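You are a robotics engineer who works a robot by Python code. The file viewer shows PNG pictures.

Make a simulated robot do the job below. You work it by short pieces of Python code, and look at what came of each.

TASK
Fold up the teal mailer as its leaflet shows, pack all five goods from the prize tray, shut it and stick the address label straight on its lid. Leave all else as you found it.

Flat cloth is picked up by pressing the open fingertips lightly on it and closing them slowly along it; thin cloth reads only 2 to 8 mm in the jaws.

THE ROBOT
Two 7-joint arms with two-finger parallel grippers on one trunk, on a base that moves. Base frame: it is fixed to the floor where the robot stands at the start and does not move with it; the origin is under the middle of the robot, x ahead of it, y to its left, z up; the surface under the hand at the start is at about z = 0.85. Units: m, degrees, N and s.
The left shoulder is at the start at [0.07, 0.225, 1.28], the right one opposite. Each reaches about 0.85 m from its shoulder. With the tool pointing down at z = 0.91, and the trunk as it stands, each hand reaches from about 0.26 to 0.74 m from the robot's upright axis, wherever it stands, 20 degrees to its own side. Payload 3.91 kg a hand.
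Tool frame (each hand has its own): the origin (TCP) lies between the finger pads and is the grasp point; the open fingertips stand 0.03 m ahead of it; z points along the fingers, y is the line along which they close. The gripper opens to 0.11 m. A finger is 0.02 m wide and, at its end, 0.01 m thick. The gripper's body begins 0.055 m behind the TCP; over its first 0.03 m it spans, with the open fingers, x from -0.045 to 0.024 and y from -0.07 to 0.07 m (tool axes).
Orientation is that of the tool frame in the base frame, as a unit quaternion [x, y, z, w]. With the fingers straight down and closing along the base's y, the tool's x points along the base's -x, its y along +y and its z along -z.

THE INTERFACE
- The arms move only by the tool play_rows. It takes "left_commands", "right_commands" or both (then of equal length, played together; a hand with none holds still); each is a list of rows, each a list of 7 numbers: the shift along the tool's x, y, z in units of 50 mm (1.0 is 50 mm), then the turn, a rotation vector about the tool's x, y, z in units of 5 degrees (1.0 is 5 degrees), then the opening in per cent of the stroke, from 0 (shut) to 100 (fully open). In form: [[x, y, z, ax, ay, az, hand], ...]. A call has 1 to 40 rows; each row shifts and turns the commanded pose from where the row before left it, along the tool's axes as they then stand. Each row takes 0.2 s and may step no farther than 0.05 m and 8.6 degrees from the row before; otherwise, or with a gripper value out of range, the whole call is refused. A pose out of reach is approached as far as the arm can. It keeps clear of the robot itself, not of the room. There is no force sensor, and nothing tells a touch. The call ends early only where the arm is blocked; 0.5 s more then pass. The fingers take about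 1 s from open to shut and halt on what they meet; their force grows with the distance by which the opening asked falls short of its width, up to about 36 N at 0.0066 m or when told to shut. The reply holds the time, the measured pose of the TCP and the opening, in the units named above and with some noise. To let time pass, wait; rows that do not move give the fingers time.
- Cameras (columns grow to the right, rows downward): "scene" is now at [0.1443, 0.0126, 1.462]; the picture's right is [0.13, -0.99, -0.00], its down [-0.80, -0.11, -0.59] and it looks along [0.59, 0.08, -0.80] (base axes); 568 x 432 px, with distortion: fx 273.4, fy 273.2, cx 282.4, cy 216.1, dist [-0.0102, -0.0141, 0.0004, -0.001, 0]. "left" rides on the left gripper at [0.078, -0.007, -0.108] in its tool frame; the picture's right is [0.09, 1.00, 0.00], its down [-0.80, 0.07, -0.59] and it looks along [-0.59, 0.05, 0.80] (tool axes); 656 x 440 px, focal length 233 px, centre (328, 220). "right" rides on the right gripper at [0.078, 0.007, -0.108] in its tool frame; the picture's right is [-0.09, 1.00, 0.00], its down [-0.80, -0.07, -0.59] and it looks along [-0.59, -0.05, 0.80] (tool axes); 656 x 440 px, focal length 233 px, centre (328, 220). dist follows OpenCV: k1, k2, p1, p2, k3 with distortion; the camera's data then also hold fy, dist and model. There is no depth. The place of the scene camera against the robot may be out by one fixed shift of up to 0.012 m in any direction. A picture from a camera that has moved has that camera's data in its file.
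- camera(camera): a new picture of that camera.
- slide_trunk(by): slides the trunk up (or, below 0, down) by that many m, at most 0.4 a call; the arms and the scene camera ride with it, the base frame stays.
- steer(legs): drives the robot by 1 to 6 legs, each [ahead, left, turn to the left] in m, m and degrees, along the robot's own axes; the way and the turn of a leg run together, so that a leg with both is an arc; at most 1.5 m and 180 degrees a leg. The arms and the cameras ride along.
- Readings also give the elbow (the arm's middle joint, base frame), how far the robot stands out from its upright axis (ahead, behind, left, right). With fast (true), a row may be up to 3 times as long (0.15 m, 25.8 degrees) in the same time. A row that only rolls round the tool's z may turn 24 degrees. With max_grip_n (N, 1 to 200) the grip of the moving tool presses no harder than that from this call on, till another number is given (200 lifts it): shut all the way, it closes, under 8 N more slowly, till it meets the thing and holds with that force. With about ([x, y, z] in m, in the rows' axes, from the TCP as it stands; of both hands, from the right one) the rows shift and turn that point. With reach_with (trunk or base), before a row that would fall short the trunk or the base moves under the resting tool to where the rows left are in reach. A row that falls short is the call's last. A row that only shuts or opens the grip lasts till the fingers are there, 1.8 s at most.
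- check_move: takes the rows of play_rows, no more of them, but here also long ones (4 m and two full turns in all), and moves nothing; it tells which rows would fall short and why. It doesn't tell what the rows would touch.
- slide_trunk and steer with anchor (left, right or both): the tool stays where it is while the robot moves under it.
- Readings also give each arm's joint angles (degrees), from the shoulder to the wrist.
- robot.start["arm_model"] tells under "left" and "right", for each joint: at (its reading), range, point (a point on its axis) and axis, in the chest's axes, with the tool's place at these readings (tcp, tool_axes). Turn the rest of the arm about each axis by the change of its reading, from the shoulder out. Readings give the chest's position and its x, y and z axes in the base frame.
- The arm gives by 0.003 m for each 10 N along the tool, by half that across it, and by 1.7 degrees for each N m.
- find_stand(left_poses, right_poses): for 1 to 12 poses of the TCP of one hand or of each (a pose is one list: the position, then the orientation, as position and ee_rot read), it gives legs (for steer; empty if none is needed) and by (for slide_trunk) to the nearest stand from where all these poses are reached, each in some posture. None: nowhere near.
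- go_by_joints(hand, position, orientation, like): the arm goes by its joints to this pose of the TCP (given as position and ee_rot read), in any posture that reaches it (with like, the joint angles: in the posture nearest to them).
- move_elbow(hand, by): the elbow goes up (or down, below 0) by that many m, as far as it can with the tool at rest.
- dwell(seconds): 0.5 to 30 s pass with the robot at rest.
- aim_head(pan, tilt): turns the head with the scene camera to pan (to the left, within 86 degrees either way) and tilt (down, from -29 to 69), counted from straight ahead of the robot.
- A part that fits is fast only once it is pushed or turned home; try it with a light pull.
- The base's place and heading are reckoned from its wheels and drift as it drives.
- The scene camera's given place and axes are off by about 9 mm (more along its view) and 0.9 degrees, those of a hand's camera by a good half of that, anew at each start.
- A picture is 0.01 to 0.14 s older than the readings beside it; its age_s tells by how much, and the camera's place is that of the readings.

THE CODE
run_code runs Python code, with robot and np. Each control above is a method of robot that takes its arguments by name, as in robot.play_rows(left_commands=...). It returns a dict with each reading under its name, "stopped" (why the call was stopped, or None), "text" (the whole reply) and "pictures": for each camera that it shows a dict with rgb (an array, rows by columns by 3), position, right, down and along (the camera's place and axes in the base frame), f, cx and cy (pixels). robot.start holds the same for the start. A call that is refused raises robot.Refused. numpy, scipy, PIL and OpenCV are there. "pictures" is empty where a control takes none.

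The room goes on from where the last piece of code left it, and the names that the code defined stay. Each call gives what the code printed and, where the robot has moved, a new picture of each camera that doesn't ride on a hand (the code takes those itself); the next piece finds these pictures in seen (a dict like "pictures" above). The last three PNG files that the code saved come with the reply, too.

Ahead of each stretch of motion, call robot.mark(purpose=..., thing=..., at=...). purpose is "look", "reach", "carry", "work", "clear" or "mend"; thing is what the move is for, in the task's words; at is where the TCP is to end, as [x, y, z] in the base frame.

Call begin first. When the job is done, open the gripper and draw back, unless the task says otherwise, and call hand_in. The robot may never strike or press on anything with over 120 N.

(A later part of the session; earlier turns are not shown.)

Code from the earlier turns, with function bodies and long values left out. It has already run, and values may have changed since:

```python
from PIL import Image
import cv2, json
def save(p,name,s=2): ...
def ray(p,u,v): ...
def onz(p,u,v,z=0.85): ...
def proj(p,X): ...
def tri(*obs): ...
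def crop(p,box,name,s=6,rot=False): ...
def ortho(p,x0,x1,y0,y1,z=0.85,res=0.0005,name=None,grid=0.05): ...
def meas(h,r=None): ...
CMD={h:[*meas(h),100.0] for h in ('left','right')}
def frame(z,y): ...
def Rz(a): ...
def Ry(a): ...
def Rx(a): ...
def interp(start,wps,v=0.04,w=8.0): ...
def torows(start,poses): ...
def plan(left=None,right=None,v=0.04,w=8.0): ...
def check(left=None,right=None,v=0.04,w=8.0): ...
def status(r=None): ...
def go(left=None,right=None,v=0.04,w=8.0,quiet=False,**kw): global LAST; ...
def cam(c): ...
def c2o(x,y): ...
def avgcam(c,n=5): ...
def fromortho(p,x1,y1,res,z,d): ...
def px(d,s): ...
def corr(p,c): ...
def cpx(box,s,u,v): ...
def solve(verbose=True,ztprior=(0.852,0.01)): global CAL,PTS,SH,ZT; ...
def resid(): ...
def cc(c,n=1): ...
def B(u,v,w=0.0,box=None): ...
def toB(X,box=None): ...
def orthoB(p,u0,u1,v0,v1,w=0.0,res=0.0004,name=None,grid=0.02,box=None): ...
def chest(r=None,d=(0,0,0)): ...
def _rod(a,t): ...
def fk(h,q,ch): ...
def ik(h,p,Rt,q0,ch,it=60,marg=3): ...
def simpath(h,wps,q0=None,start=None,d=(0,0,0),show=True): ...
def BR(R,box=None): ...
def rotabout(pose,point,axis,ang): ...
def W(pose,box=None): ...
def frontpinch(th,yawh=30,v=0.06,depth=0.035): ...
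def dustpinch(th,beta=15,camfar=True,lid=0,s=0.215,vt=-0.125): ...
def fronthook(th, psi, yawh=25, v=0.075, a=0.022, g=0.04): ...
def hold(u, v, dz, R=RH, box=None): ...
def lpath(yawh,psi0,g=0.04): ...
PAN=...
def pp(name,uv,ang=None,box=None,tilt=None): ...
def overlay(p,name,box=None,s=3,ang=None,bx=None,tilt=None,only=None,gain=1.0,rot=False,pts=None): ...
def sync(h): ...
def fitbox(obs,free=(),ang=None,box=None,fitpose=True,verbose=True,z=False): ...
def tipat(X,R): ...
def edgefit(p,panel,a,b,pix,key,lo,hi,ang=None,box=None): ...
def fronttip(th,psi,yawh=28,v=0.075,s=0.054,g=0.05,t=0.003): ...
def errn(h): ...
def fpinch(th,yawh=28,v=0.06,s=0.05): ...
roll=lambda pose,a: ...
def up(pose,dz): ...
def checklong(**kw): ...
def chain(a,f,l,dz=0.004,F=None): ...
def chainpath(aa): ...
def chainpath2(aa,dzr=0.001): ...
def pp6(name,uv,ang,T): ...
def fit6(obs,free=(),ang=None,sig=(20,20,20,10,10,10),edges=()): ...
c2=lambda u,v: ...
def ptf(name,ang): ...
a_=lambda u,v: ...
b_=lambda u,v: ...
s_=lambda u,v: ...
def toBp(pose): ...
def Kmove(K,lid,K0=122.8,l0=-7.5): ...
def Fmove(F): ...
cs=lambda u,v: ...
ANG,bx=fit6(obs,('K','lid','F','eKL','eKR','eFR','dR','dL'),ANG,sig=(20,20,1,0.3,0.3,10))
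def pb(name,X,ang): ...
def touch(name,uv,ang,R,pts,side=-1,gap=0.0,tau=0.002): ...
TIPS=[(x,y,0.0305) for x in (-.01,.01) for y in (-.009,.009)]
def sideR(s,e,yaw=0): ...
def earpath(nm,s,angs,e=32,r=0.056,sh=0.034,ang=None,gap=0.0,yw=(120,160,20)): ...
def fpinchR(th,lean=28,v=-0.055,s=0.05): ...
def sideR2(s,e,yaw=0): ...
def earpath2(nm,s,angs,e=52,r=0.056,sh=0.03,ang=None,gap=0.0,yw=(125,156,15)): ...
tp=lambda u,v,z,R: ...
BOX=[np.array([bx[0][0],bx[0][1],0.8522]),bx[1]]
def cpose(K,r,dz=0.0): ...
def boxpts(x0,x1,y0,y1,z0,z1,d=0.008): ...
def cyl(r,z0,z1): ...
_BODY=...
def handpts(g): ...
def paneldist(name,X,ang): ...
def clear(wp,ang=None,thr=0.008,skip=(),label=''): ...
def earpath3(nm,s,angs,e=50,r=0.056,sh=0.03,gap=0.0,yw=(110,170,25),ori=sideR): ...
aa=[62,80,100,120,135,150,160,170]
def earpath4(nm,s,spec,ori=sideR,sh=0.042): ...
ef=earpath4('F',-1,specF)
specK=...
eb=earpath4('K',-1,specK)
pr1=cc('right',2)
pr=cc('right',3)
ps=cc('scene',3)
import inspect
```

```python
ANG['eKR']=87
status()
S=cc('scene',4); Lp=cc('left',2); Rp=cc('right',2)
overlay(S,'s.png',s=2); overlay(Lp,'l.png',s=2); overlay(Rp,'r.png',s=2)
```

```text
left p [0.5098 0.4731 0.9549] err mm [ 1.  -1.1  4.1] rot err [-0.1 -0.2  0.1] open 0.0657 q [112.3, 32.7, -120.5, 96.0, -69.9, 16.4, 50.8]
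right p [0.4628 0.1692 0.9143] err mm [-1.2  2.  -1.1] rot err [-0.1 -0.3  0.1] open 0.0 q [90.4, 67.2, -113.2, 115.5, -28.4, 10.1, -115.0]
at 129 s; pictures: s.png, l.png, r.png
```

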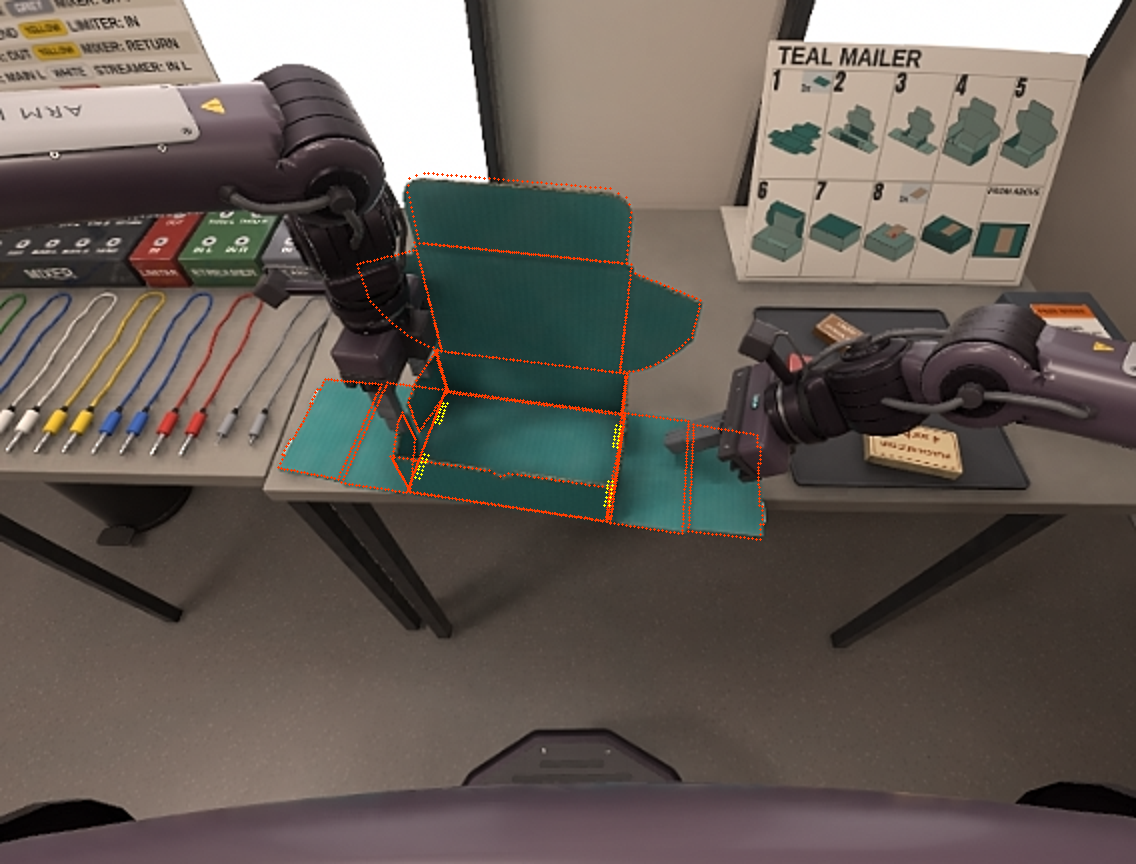

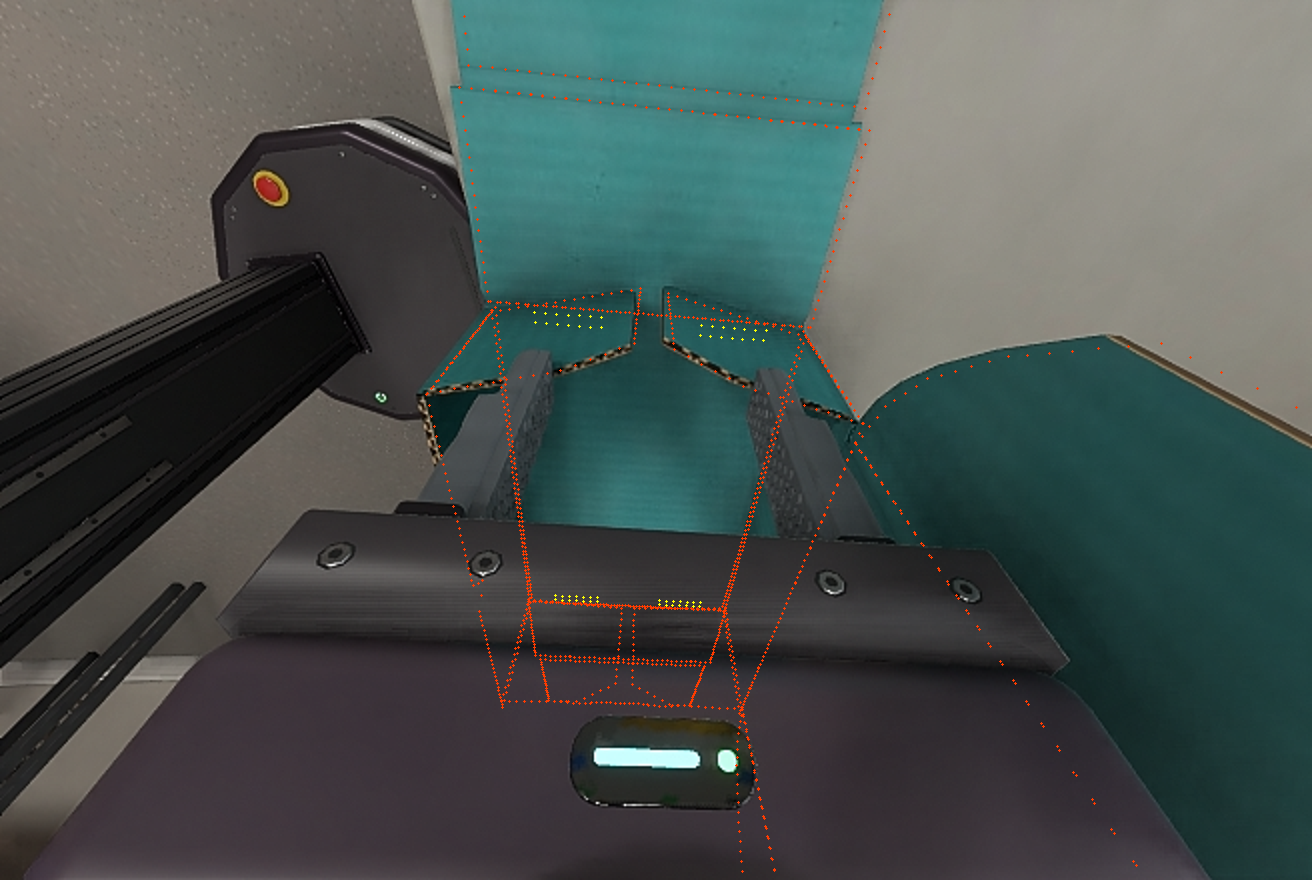

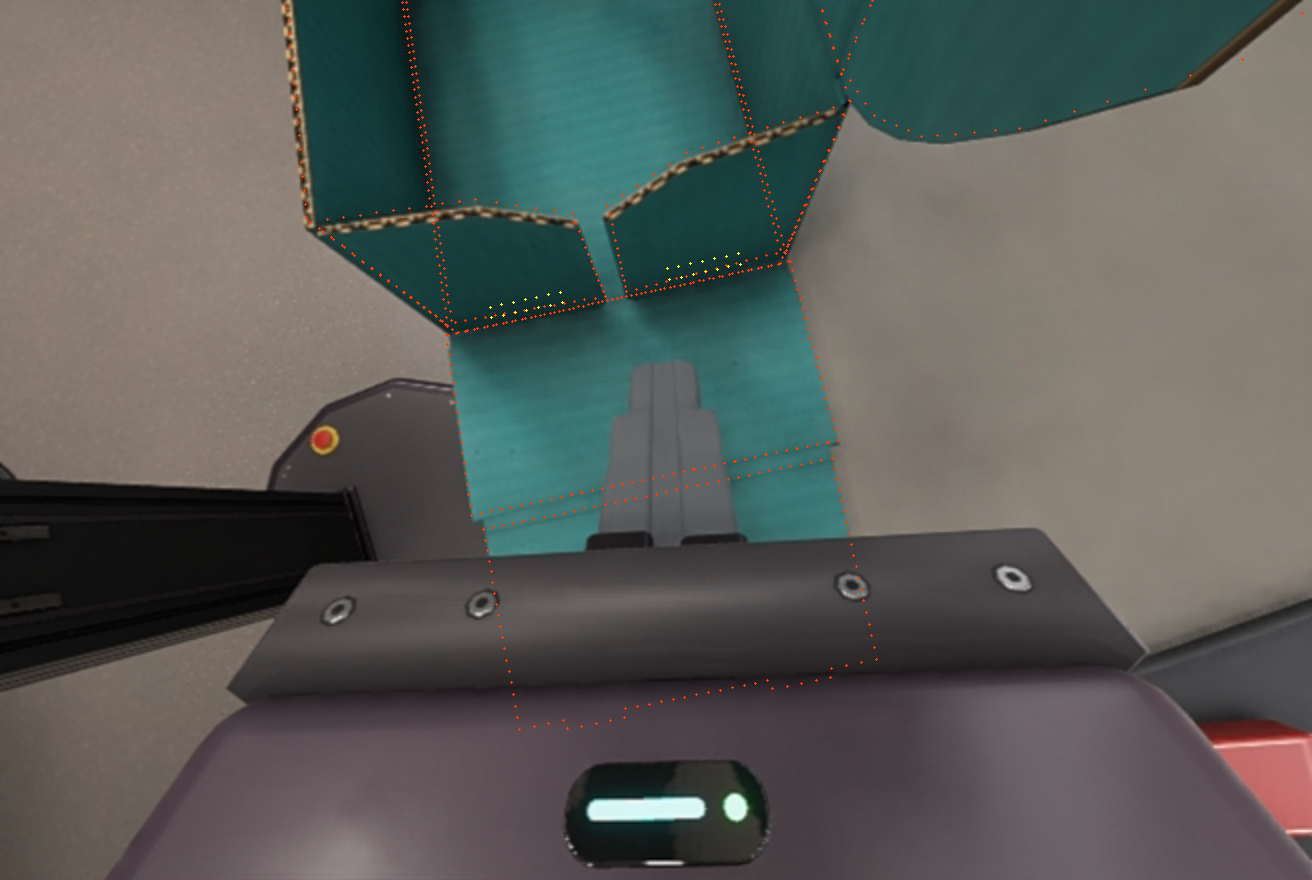

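```python
from scipy.optimize import minimize
def sideJ(s,e,cam=1):
    z=np.array([0,-s*np.cos(np.radians(e)),-np.sin(np.radians(e))]); x=np.array([cam,0,0.]); return frame(z,np.cross(z,x))
def jw(s,u,w,z,e,g,cam=1,gc=None,n=None):
    """lower pad corner at (w,z), elevation e, opening g"""
    nn=np.array([-np.sin(np.radians(e)),np.cos(np.radians(e))]); c=np.array([w,z])+g/2*nn; R=sideJ(s,e,cam)
    p=np.array([u,s*c[0],c[1]])-R.apply([0,0,0.0305]); out=(*W((p,R)),(g if gc is None else gc)/0.11*100)
    return out+((n,) if n else ())
def chain(a):
    P=[np.array([0.1155,-0.0014])]; t=0
    for L,x in zip((0.078,0.0065,0.079),a):
        t+=np.radians(x); P.append(P[-1]+L*np.array([np.cos(t),np.sin(t)]))
    return np.array(P)
def rects(w,z,e,g):
    d=-np.array([np.cos(np.radians(e)),np.sin(np.radians(e))]); n=np.array([d[1],-d[0]]); O=np.array([w,z])
    return O,d,n,[(-.0255,0,-.009,0),(-.0855,-.0255,-.015,0),(-.0255,0,g,g+.009),(-.0855,-.0255,g,g+.015),(-.115,-.0855,g/2-.07,g/2+.07)]
def pen(a,h):
    P=chain(a); X=np.vstack([np.linspace(P[0],P[1],60),np.linspace(P[1],P[2],6),np.linspace(P[2],P[3],60)])
    O,d,n,Rs=rects(*h); A=(X-O)@d; Bn=(X-O)@n; tot=0
    for a0,a1,b0,b1 in Rs:
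        qa=np.maximum(a0-A,A-a1); qb=np.maximum(b0-Bn,Bn-b1)
        sd=np.hypot(np.maximum(qa,0),np.maximum(qb,0))+np.minimum(np.maximum(qa,qb),0)
        tot+=(np.maximum(0,0.0014-sd)**2).sum()
    return tot
def sim2(path,k=(1,1,1),N=25):
    a=np.zeros(3); out=[]
    for h0,h1 in zip(path,path[1:]):
        for t in np.linspace(0,1,N+1)[1:]:
            h=np.array(h0)*(1-t)+np.array(h1)*t
            f=lambda a:(np.array(k)*a**2).sum()*1e-4+3e5*pen(a,h)+max(0,a[0]-91)**2*0.1
            a=minimize(f,a,method='Nelder-Mead',options=dict(xatol=0.05,fatol=1e-5,initial_simplex=a+np.vstack([np.zeros(3),np.eye(3)*0.4]))).x
        out.append((h1,a.copy()))
    return out
def draw2(res,name):
    im=np.full((700,1100,3),255,np.uint8); T=lambda X:(int(X[0]*2800+20),int(600-X[1]*2800))
    for i,(h,a) in enumerate(res):
        col=tuple(int(c) for c in cv2.applyColorMap(np.uint8([[i*255//len(res)]]),cv2.COLORMAP_JET)[0,0]); P=chain(a)
        for p,q in zip(P,P[1:]): cv2.line(im,T(p),T(q),col,3)
        O,d,n,Rs=rects(*h)
        for a0,a1,b0,b1 in (Rs[0],Rs[2]): cv2.polylines(im,[np.array([T(O+d*x+n*y) for x,y in((a0,b0),(a1,b0),(a1,b1),(a0,b1))])],True,col,1)
    cv2.line(im,T((0,0)),T((0.4,0)),(0,0,0),1); cv2.line(im,T((0.1125,0)),T((0.1125,0.075)),(0,0,0),1); Image.fromarray(im).save(name)
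PATH=[(0.293,-0.016,38,0),(0.269,-0.020,38,0),(0.261,0.005,33,0),(0.243,0.033,27,0),(0.213,0.055,20,0),(0.183,0.062,15,0.006),(0.155,0.058,15,0.03),(0.133,0.058,20,0.055),(0.119,0.058,34,0.072),(0.1185,0.055,48,0.072),(0.118,0.050,61,0.069),(0.118,0.042,72,0.060),(0.118,0.035,82,0.047),(0.1175,0.027,88,0.03),(0.117,0.023,90,0.0095)]
for k in [(1,1,1),(1,0.4,0.4)]:
    res=sim2(PATH,k); print([np.round(a).astype(int).tolist() for h,a in res]); draw2(res,'sim%d.png'%(k[1]==1))
U0=-0.046
wps=[jw(-1,U0+0.01,0.285,0.035,42,0)]+[jw(-1,U0,*h) for h in PATH]
q,st,worst=simpath('right',wps)
res=sim2(PATH)
for wp,(h,a) in zip(wps[2:],res):
    A=dict(ANG); A.update(oR=a[0],sR=a[1],iR=a[2]); clear(wp,A,thr=0.012,label=str(h))
print({k:(np.round(v.min(0),3),np.round(v.max(0),3)) for k,v in _BODY.items()})
```

```text
[[0, 0, 0], [4, 6, 6], [16, 8, 7], [30, 10, 8], [47, 12, 9], [67, 18, 13], [75, 29, 22], [88, 26, 23], [88, 37, 33], [89, 47, 43], [89, 60, 54], [88, 69, 67], [89, 79, 79], [90, 90, 90]]
[[0, 0, 1], [4, 7, 6], [10, 13, 12], [21, 24, 20], [30, 39, 33], [57, 39, 28], [75, 28, 24], [88, 26, 24], [88, 38, 32], [89, 48, 42], [89, 60, 54], [88, 68, 68], [89, 81, 77], [90, 92, 88]]
right [0.396 0.061 0.908] q [  87.   87. -111.  115.  -38.   28.  -48.] err 0.2mm 0.0deg elbow [ 0.1  -0.22  1.21] wrist [ 0.37 -0.08  1.03]
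right [0.384 0.054 0.855] q [  80.   84. -117.  109.  -26.   31.  -53.] err 0.0mm 0.0deg elbow [ 0.12 -0.22  1.2 ] wrist [ 0.36 -0.09  0.97]
right [0.389 0.077 0.851] q [  79.   81. -117.  110.  -23.   28.  -50.] err 0.0mm 0.0deg elbow [ 0.13 -0.22  1.19] wrist [ 0.36 -0.07  0.97]
right [0.39  0.084 0.874] q [  79.   83. -116.  111.  -21.   33.  -49.] err 0.0mm 0.0deg elbow [ 0.12 -0.22  1.2 ] wrist [ 0.36 -0.07  0.98]
right [0.393 0.1   0.899] q [  79.   84. -115.  113.  -17.   36.  -46.] err 0.0mm 0.0deg elbow [ 0.12 -0.22  1.2 ] wrist [ 0.36 -0.07  0.99]
right [0.398 0.128 0.918] q [  77.   81. -115.  114.   -8.   38.  -41.] err 0.0mm 0.0deg elbow [ 0.13 -0.22  1.19] wrist [ 0.37 -0.05  0.98]
right [0.403 0.157 0.925] q [  74.   77. -115.  113.    0.   38.  -38.] err 0.0mm 0.0deg elbow [ 0.15 -0.21  1.18] wrist [ 0.37 -0.02  0.97]
right [0.409 0.188 0.933] q [  74.   74. -114.  115.    1.   33.  -36.] err 0.0mm 0.0deg elbow [ 0.16 -0.21  1.18] wrist [0.38 0.01 0.98]
right [0.414 0.216 0.946] q [  78.   71. -112.  118.   -5.   25.  -33.] err 0.0mm 0.0deg elbow [ 0.18 -0.2   1.18] wrist [0.38 0.04 1.01]
right [0.419 0.243 0.957] q [  87.   65. -109.  122.  -21.   12.  -25.] err 0.0mm 0.0deg elbow [ 0.21 -0.19  1.2 ] wrist [0.39 0.09 1.06]
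right [0.421 0.255 0.954] q [  94.   56. -108.  122.  -36.    5.  -15.] err 0.0mm 0.0deg elbow [ 0.25 -0.16  1.22] wrist [0.4  0.13 1.1 ]
right [0.423 0.265 0.946] q [  98.   44. -108.  118.  -48.    3.   -6.] err 0.0mm 0.0deg elbow [ 0.29 -0.12  1.24] wrist [0.41 0.17 1.11]
right [0.423 0.268 0.932] q [ 100.   34. -109.  113.  -57.    3.   -0.] err 0.0mm 0.0deg elbow [ 0.32 -0.08  1.26] wrist [0.41 0.21 1.11]
right [0.423 0.268 0.921] q [ 102.   25. -110.  108.  -65.    5.    3.] err 0.0mm 0.0deg elbow [ 0.34 -0.03  1.27] wrist [0.42 0.24 1.11]
right [0.423 0.264 0.91 ] q [ 102.   20. -112.  104.  -68.    6.    4.] err 0.0mm 0.0deg elbow [ 0.35 -0.01  1.27] wrist [0.42 0.26 1.1 ]
right [0.421 0.255 0.906] q [ 102.   19. -113.  104.  -69.    6.    4.] err 0.2mm 0.0deg elbow [ 0.35 -0.01  1.27] wrist [0.42 0.26 1.1 ]
(0.269, -0.02, 38, 0) [-0.046 -0.269 -0.02 ] ['tips-iR 1', 'shanks-iR 4']
(0.261, 0.005, 33, 0) [-0.046 -0.261  0.005] ['tips-iR 1', 'shanks-iR 1']
(0.243, 0.033, 27, 0) [-0.046 -0.243  0.033] ['tips-iR 4', 'shanks-iR 0']
(0.213, 0.055, 20, 0) [-0.046 -0.213  0.055] ['tips-iR 0', 'shanks-iR 4']
(0.183, 0.062, 15, 0.006) [-0.046 -0.183  0.065] ['tips-sR 10', 'tips-iR 0']
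(0.155, 0.058, 15, 0.03) [-0.046 -0.152  0.073] ['tips-sR 10', 'tips-iR 0']
(0.133, 0.058, 20, 0.055) [-0.046 -0.124  0.084] ['tips-oR 0', 'tips-iR 0']
(0.119, 0.058, 34, 0.072) [-0.046 -0.099  0.088] ['tips-eFR 3', 'tips-oR 0', 'tips-iR 0']
(0.1185, 0.055, 48, 0.072) [-0.046 -0.092  0.079] ['tips-eFR 3', 'tips-oR 0', 'tips-iR 0']
(0.118, 0.05, 61, 0.069) [-0.046 -0.088  0.067] ['tips-eFR 2', 'tips-oR 0', 'tips-iR 0', 'shanks-oR 12']
(0.118, 0.042, 72, 0.06) [-0.046 -0.09   0.052] ['tips-eFR 2', 'tips-oR 0', 'tips-iR 0', 'shanks-eFR 10', 'shanks-oR 7', 'shanks-sR 11']
(0.118, 0.035, 82, 0.047) [-0.046 -0.095  0.039] ['tips-eFR 2', 'tips-oR 0', 'tips-iR 0', 'shanks-eFR 6', 'shanks-oR 3', 'shanks-sR 5', 'shanks-iR 11']
(0.1175, 0.027, 88, 0.03) [-0.046 -0.103  0.028] ['tips-eFR 2', 'tips-oR 0', 'tips-iR 0', 'shanks-eFR 2', 'shanks-oR 0', 'shanks-sR 2', 'shanks-iR 7']
(0.117, 0.023, 90, 0.0095) [-0.046 -0.112  0.023] ['tips-eFR 1', 'tips-oR 0', 'tips-iR 0', 'shanks-eFR 1', 'shanks-oR 0', 'shanks-sR 1', 'shanks-iR 0']
{'body': (array([-0.024, -0.058, -0.115]), array([ 0.024,  0.058, -0.055])), 'housing': (array([-0.045, -0.02 , -0.095]), array([-0.02 ,  0.02 , -0.055])), 'camera': (array([ 0.02 , -0.027, -0.14 ]), array([ 0.103,  0.027, -0.098])), 'wrist': (array([-0.055, -0.055, -0.25 ]), array([ 0.055,  0.055, -0.12 ]))}
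at 129 s; pictures: sim1.png, sim0.png
```

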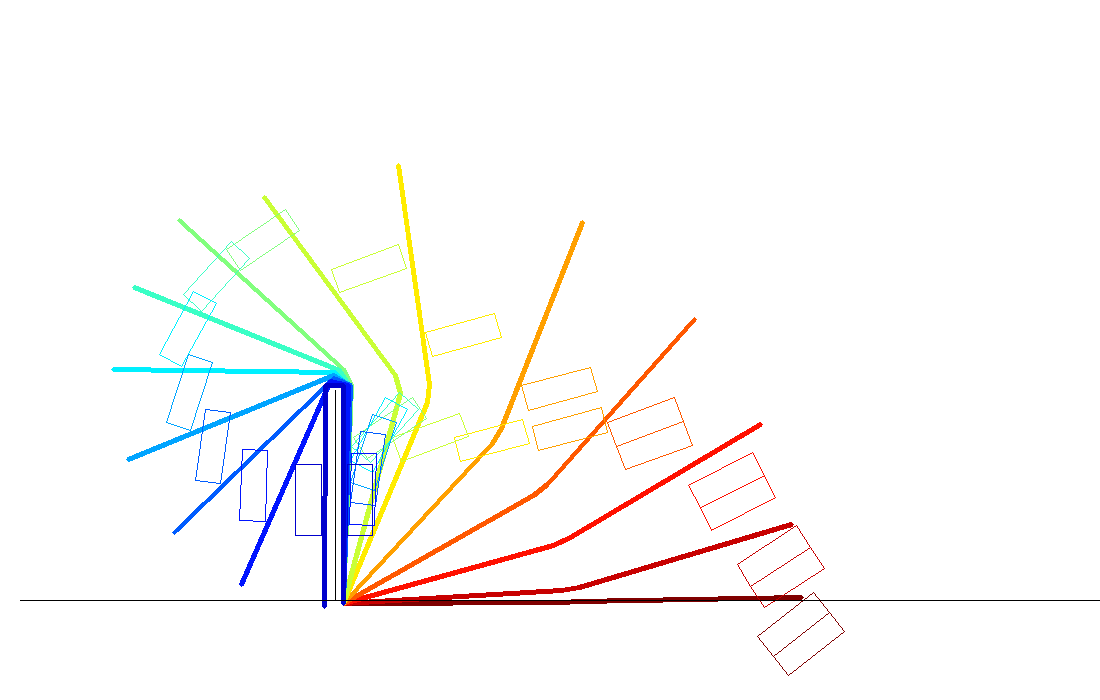

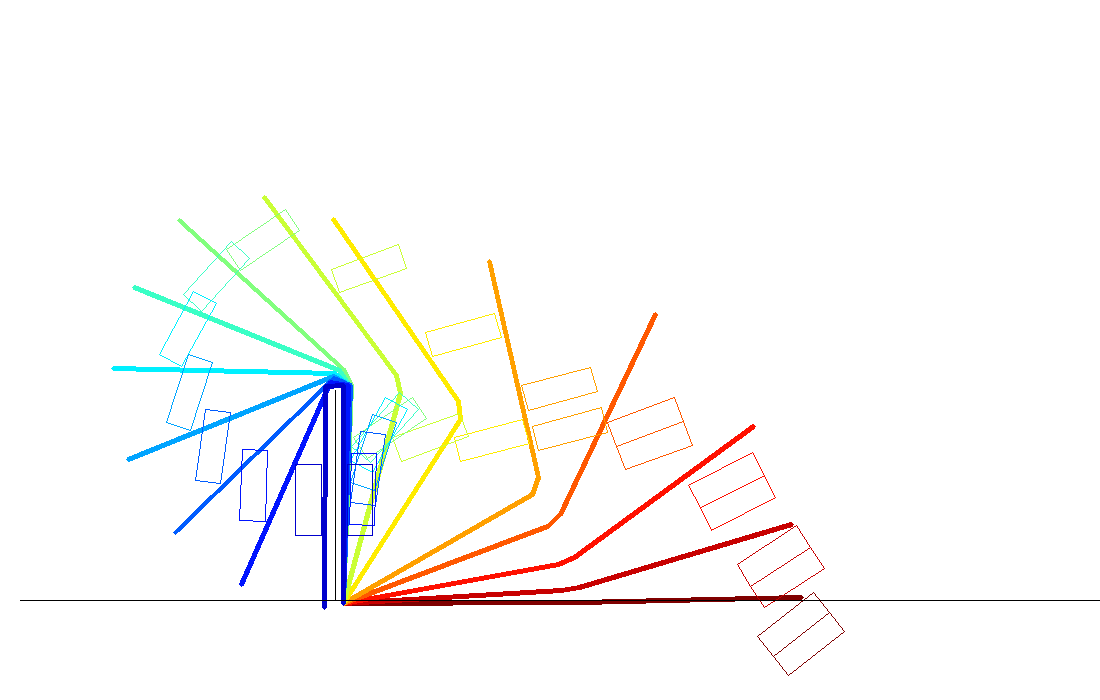

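```python
sync('right')
P1_=[(0.291,0.028,41,0),(0.292,-0.011,38,0),(0.272,-0.019,38,0),(0.264,0.008,31,0),(0.245,0.031,25,0),(0.213,0.047,20,0),(0.180,0.050,18,0)]
wps=[jw(-1,U0+0.004,*P1_[0])]+[jw(-1,U0,*h,n=2) for h in P1_[1:]]
robot.mark(purpose='reach',thing='right side wall of the teal mailer',at=list(wps[2][0]))
ok=go(right=wps[:3],quiet=True); print(errn('right'))
Ra=cc('right'); overlay(Ra,'ra.png',s=2)
if ok and np.abs(errn('right')).max()<4.5:
    robot.mark(purpose='work',thing='right side wall of the teal mailer',at=list(wps[-1][0]))
    go(right=wps[3:])
S=cc('scene',2); Rp=cc('right',2)
A=dict(ANG); A.update(oR=52,sR=12,iR=8)
overlay(S,'s.png',s=3,ang=A,bx=(120,70,480,330)); overlay(Rp,'r.png',s=2,ang=A)
```

```text
[ 0.4 -1.7 -0.9]
left p [0.5089 0.4746 0.953 ] err mm [0.1 0.4 2.2] rot err [ 0.2 -0.3  0.2] open 0.0657 q [112.5, 32.8, -120.5, 96.1, -70.2, 16.5, 50.9]
right p [0.4023 0.1581 0.9092] err mm [-1.4 -1.9 -2.4] rot err [0.1 0.3 0.1] open 0.0 q [76.6, 77.2, -117.5, 114.1, -2.0, 35.1, -38.9]
at 135 s; pictures: scene, ra.png, s.png, r.png
```

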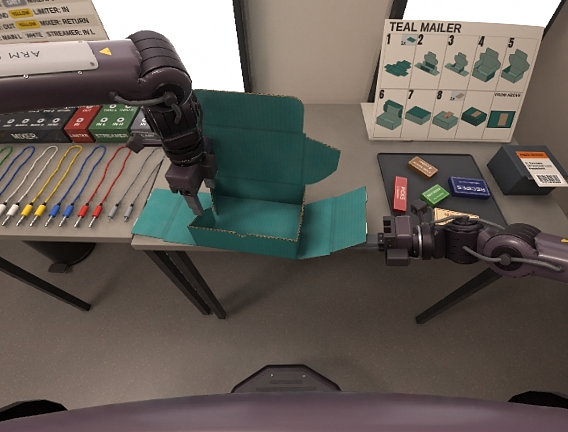

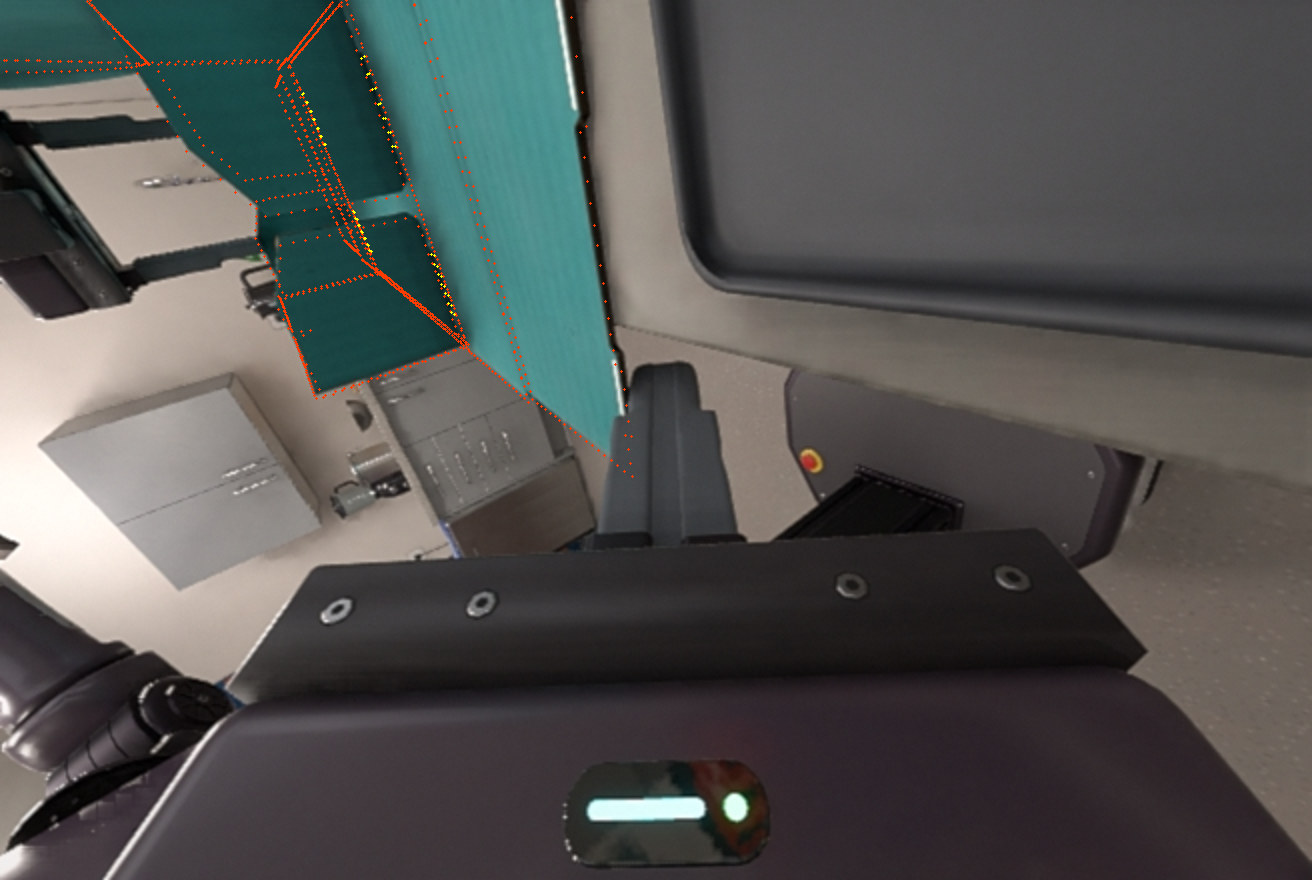

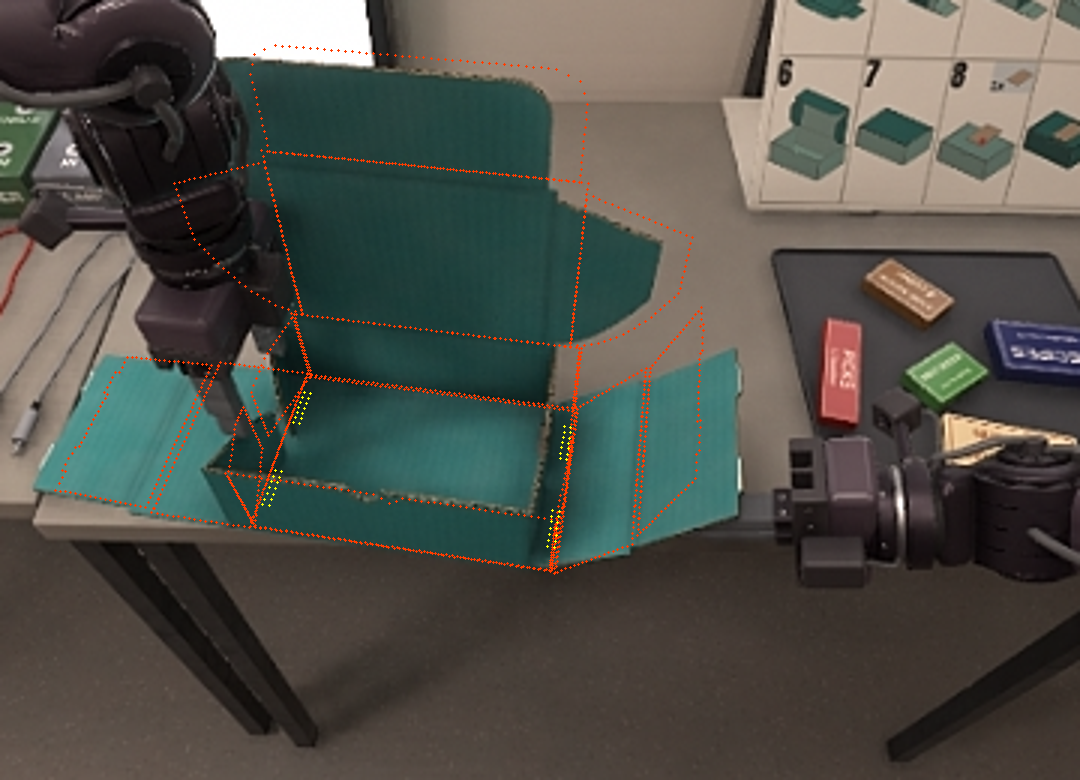

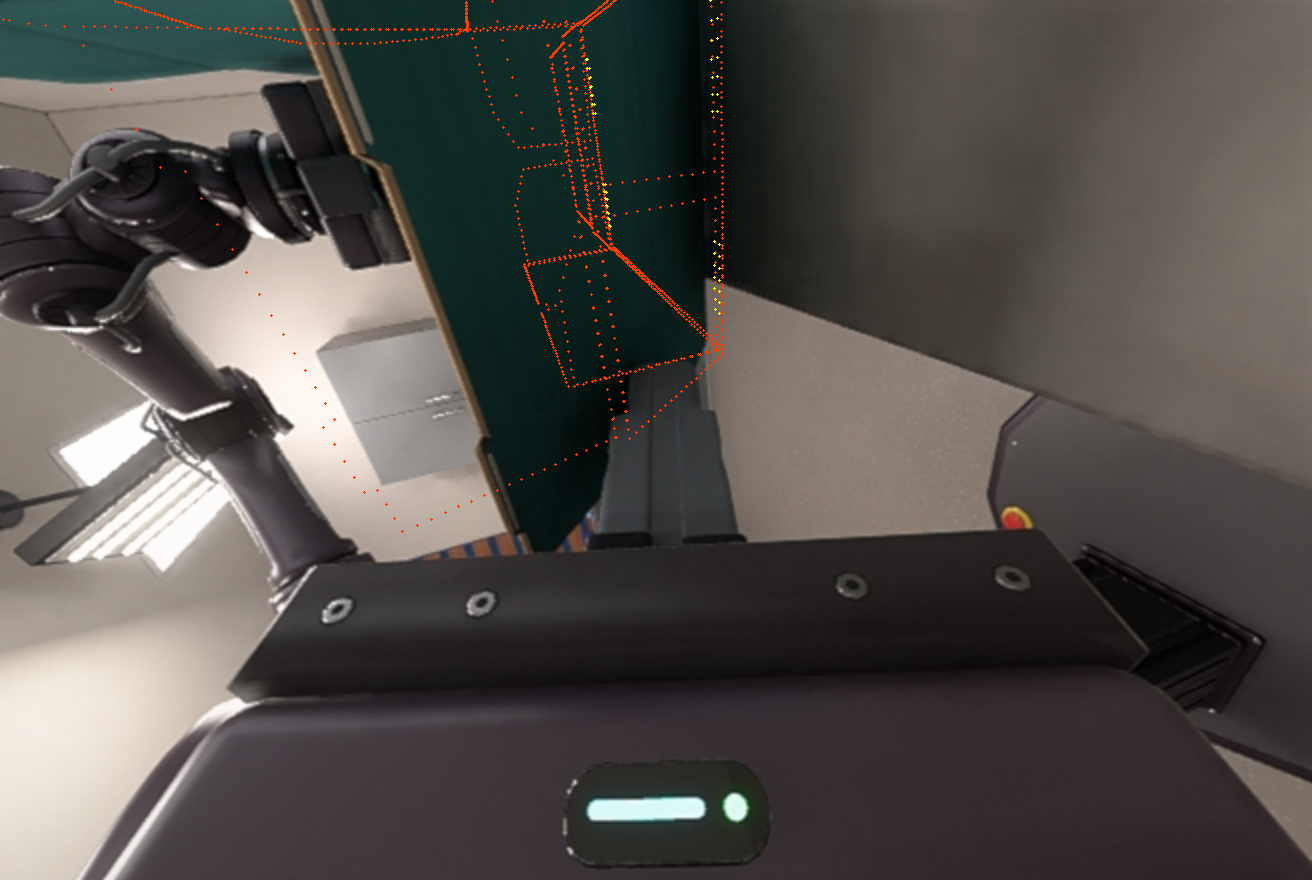

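```python
S=cc('scene',6); Lp=cc('left',3); Rp=cc('right',3)
def zoom(p,bx,s,name,gain=1.0):
    im=np.array(Image.fromarray(p['rgb']).crop(bx).resize(((bx[2]-bx[0])*s,(bx[3]-bx[1])*s),Image.BICUBIC)); Image.fromarray(np.clip(im*float(gain),0,255).astype(np.uint8)).save(name)
zoom(S,(120,80,380,270),5,'s.png',1.4); zoom(Lp,(0,0,656,440),2,'l.png',1.3); zoom(Rp,(100,0,450,300),3,'r.png',3)
```

```text
at 135 s; pictures: s.png, l.png, r.png
```

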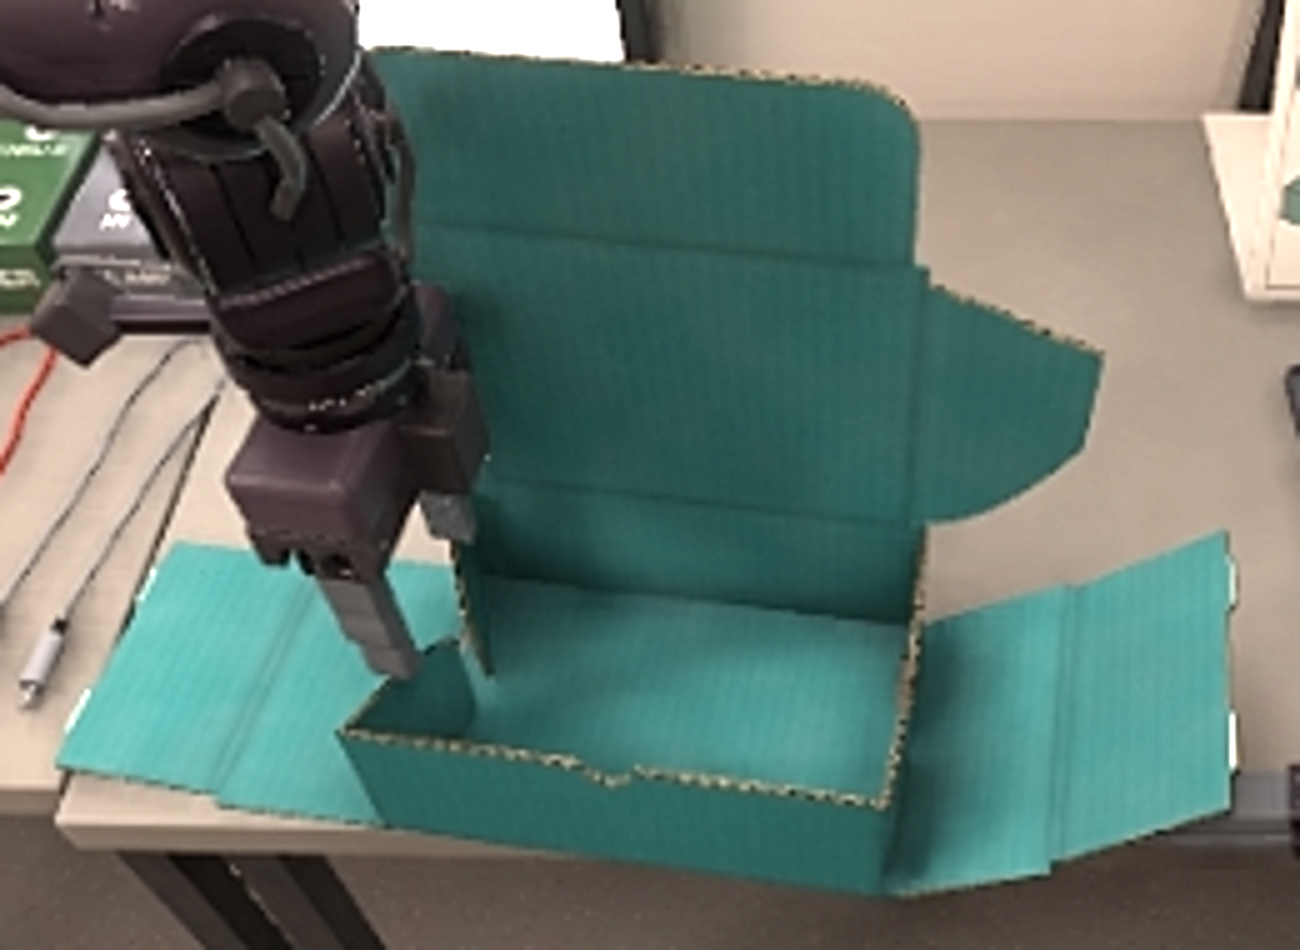

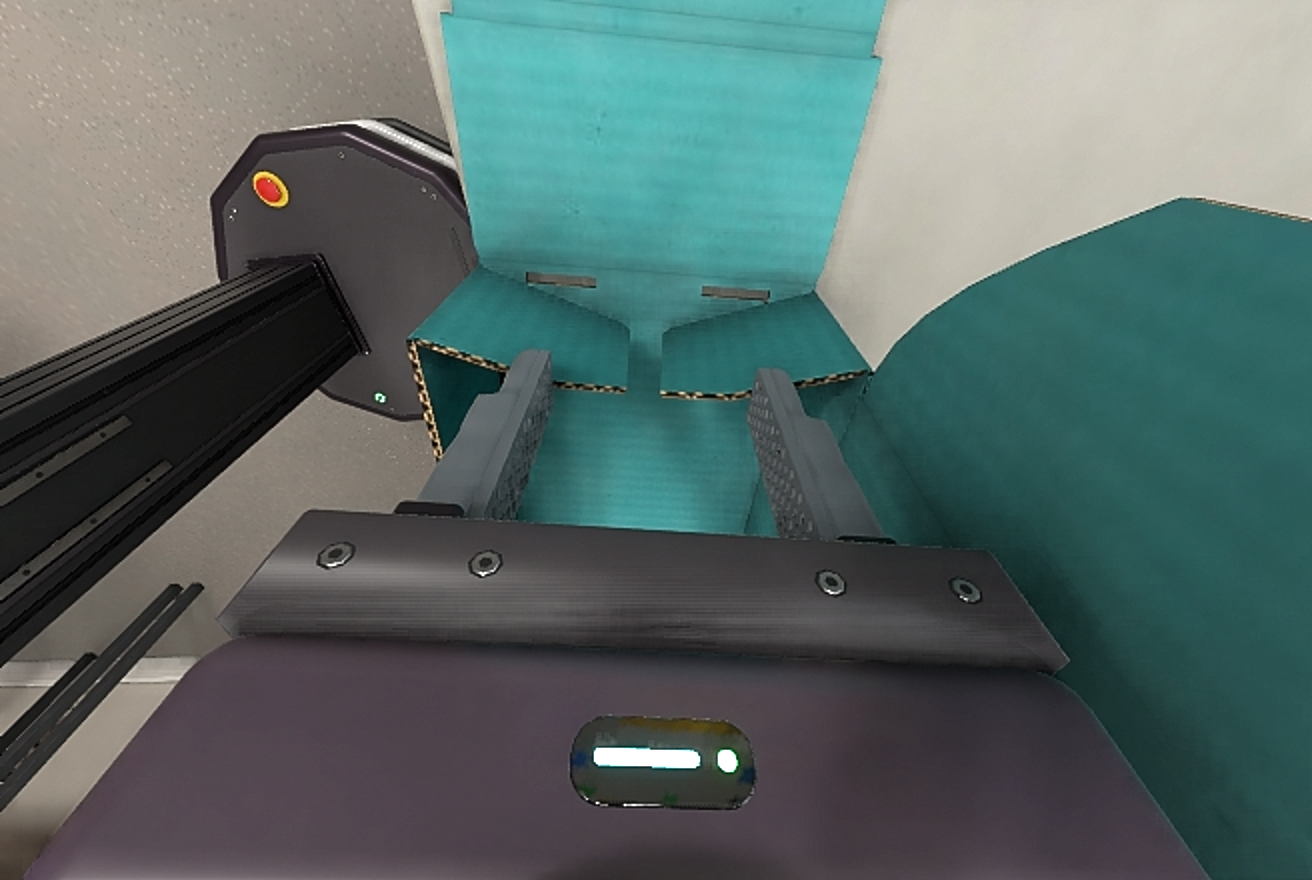

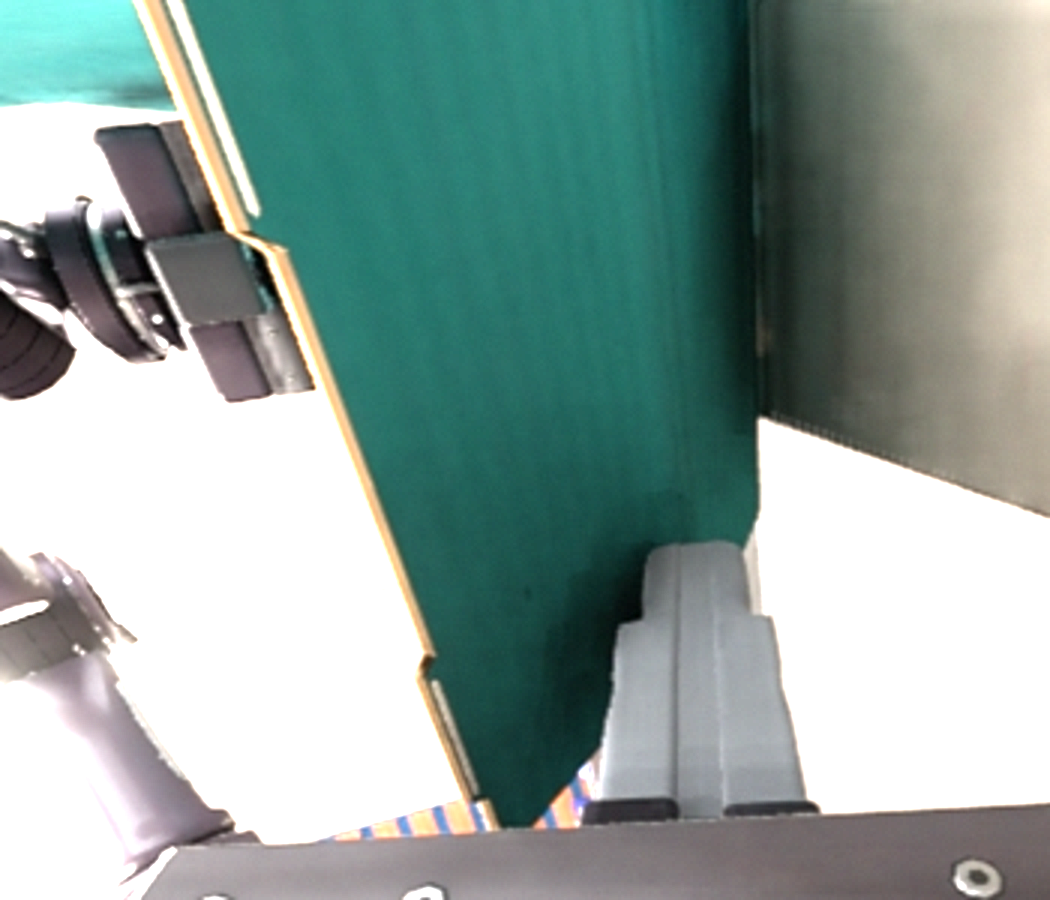

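```python
sz=lambda u,v: cpx((120,80),5,u,v); rz=lambda u,v: cpx((100,0),3,u,v)
obs=[(Lp,'oL',(-0.075,0.1935),c2(442,13)),(Lp,'oL',(0.075,0.1935),c2(882,58)),
(Lp,'base',(-0.0545,0.112),c2(527,272)),(Lp,'base',(-0.0235,0.112),c2(596,277)),(Lp,'base',(0.0235,0.112),c2(702,286)),(Lp,'base',(0.0545,0.112),c2(770,290)),
(Lp,'F',(-0.152,0.1125,-0.0014),c2(412,340)),(Lp,'eFL',(-0.133,0.182,-0.0014),c2(626,391)),(Lp,'eKL',(0.133,0.182,-0.0014),c2(661,395)),(Lp,'K',(0.151,0.1125,-0.0014),c2(872,373)),
(S,'F',(-0.152,0.1125,-0.0014),sz(341,733)),(S,'F',(-0.152,-0.1125,-0.0014),sz(884,805)),(S,'F',(-0.074,-0.1125,-0.0028),sz(882,897)),
(S,'iL',(-0.068,0.276),sz(58,764)),(S,'iL',(0.068,0.276),sz(174,543)),(S,'iR',(0.068,-0.276),sz(1227,532)),(S,'iR',(-0.068,-0.276),sz(1231,805)),
(S,'oR',(-0.075,-0.1935),sz(1049,874)),(S,'oR',(0.075,-0.1935),sz(1064,584)),(S,'lid',(0.294,-0.104),sz(929,269)),(S,'dR',(0.262,-0.173),sz(1103,356)),
(Rp,'iR',(0.028,-0.279,-0.0028),rz(245,232)),(Rp,'iR',(-0.028,-0.279,-0.0028),rz(424,680))]
A=dict(ANG); A.update(oR=35,sR=10,iR=8)
A2,B2=fit6(obs,['F','K','lid','eFL','eKL','oR','sR','iR','oL','dR'],A)
```

```text
c [0.4886 0.3776 0.8513] roll,pitch [-0.  -0.2] yaw -10.0 {'F': 92.2, 'K': 91.7, 'lid': -3.2, 'eFL': 110.8, 'eKL': 111.0, 'oR': 33.8, 'sR': 3.0, 'iR': 11.7, 'oL': -0.3, 'dR': -0.2} res [-0.2, 0.5, 0.5, 2.3, -1.1, -0.8, 0.1, -0.3, 0.2, -0.4, 0.5, 0.5, 0.3, 0.7, -0.3, -0.2, 0.8, -0.2, -0.4, 0.7, -2.2, -0.2, -1.1, 0.4, -1.9, 1.1, -1.2, 0.9, -0.1, 0.7, -2.8, -0.7, -3.7, 0.9, -1.9, 0.8, -0.3, 0.8, -1.9, -0.1, -1.2, -0.1, -0.3, -0.7, 0.4, 1.2]
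at 135 s; pictures: none, as the robot has not moved
```

```python
BOX[0]=np.array([0.4886,0.3776,0.852]); BOX[1]=-10.0; ANG.update(A2); ANG['oL']=0; ANG['dR']=0
sync('right'); print(toB(CMD['right'][0]+CMD['right'][1].apply([0,0,0.0305])))
U0=-0.045
P2_=[(0.188,0.066,18,0.004,0.012),(0.172,0.060,18,0.03,0.042),(0.146,0.057,21,0.058,0.066),(0.129,0.058,28,0.069,0.072),(0.120,0.058,35,0.072,0.072),(0.119,0.055,48,0.072,0.072),(0.1185,0.050,61,0.072,0.072)]
wps=[jw(-1,U0,*h[:4],gc=h[4],n=2) for h in P2_]
robot.mark(purpose='work',thing='right side wall of the teal mailer',at=list(wps[4][0]))
go(left=[(CMD['left'][0]+[0,0,-0.002],None,None)],right=wps[:4])
S=cc('scene',3); Rp=cc('right',2); Lp=cc('left',2)
A=dict(ANG); A.update(oR=79,sR=22,iR=22)
overlay(S,'s.png',s=4,ang=A,bx=(120,70,420,290),gain=1.3); overlay(Rp,'r.png',s=2,ang=A,gain=1.5); overlay(Lp,'l.png',s=2,ang=A)
```

```text
[-0.0468 -0.2021  0.0478]
left p [0.507  0.4761 0.958 ] err mm [-1.8  1.9  9.2] rot err [ 1.4  1.2 -0.5] open 0.0668 q [112.8, 31.6, -120.9, 94.6, -71.8, 18.1, 49.3]
right p [0.4231 0.2411 0.9567] err mm [ 3.1 -6.7  1.9] rot err [ 1.3 -0.7 -0.5] open 0.0715 q [83.1, 67.3, -109.9, 121.4, -13.1, 16.0, -27.9]
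at 137 s; pictures: scene, s.png, r.png, l.png
```

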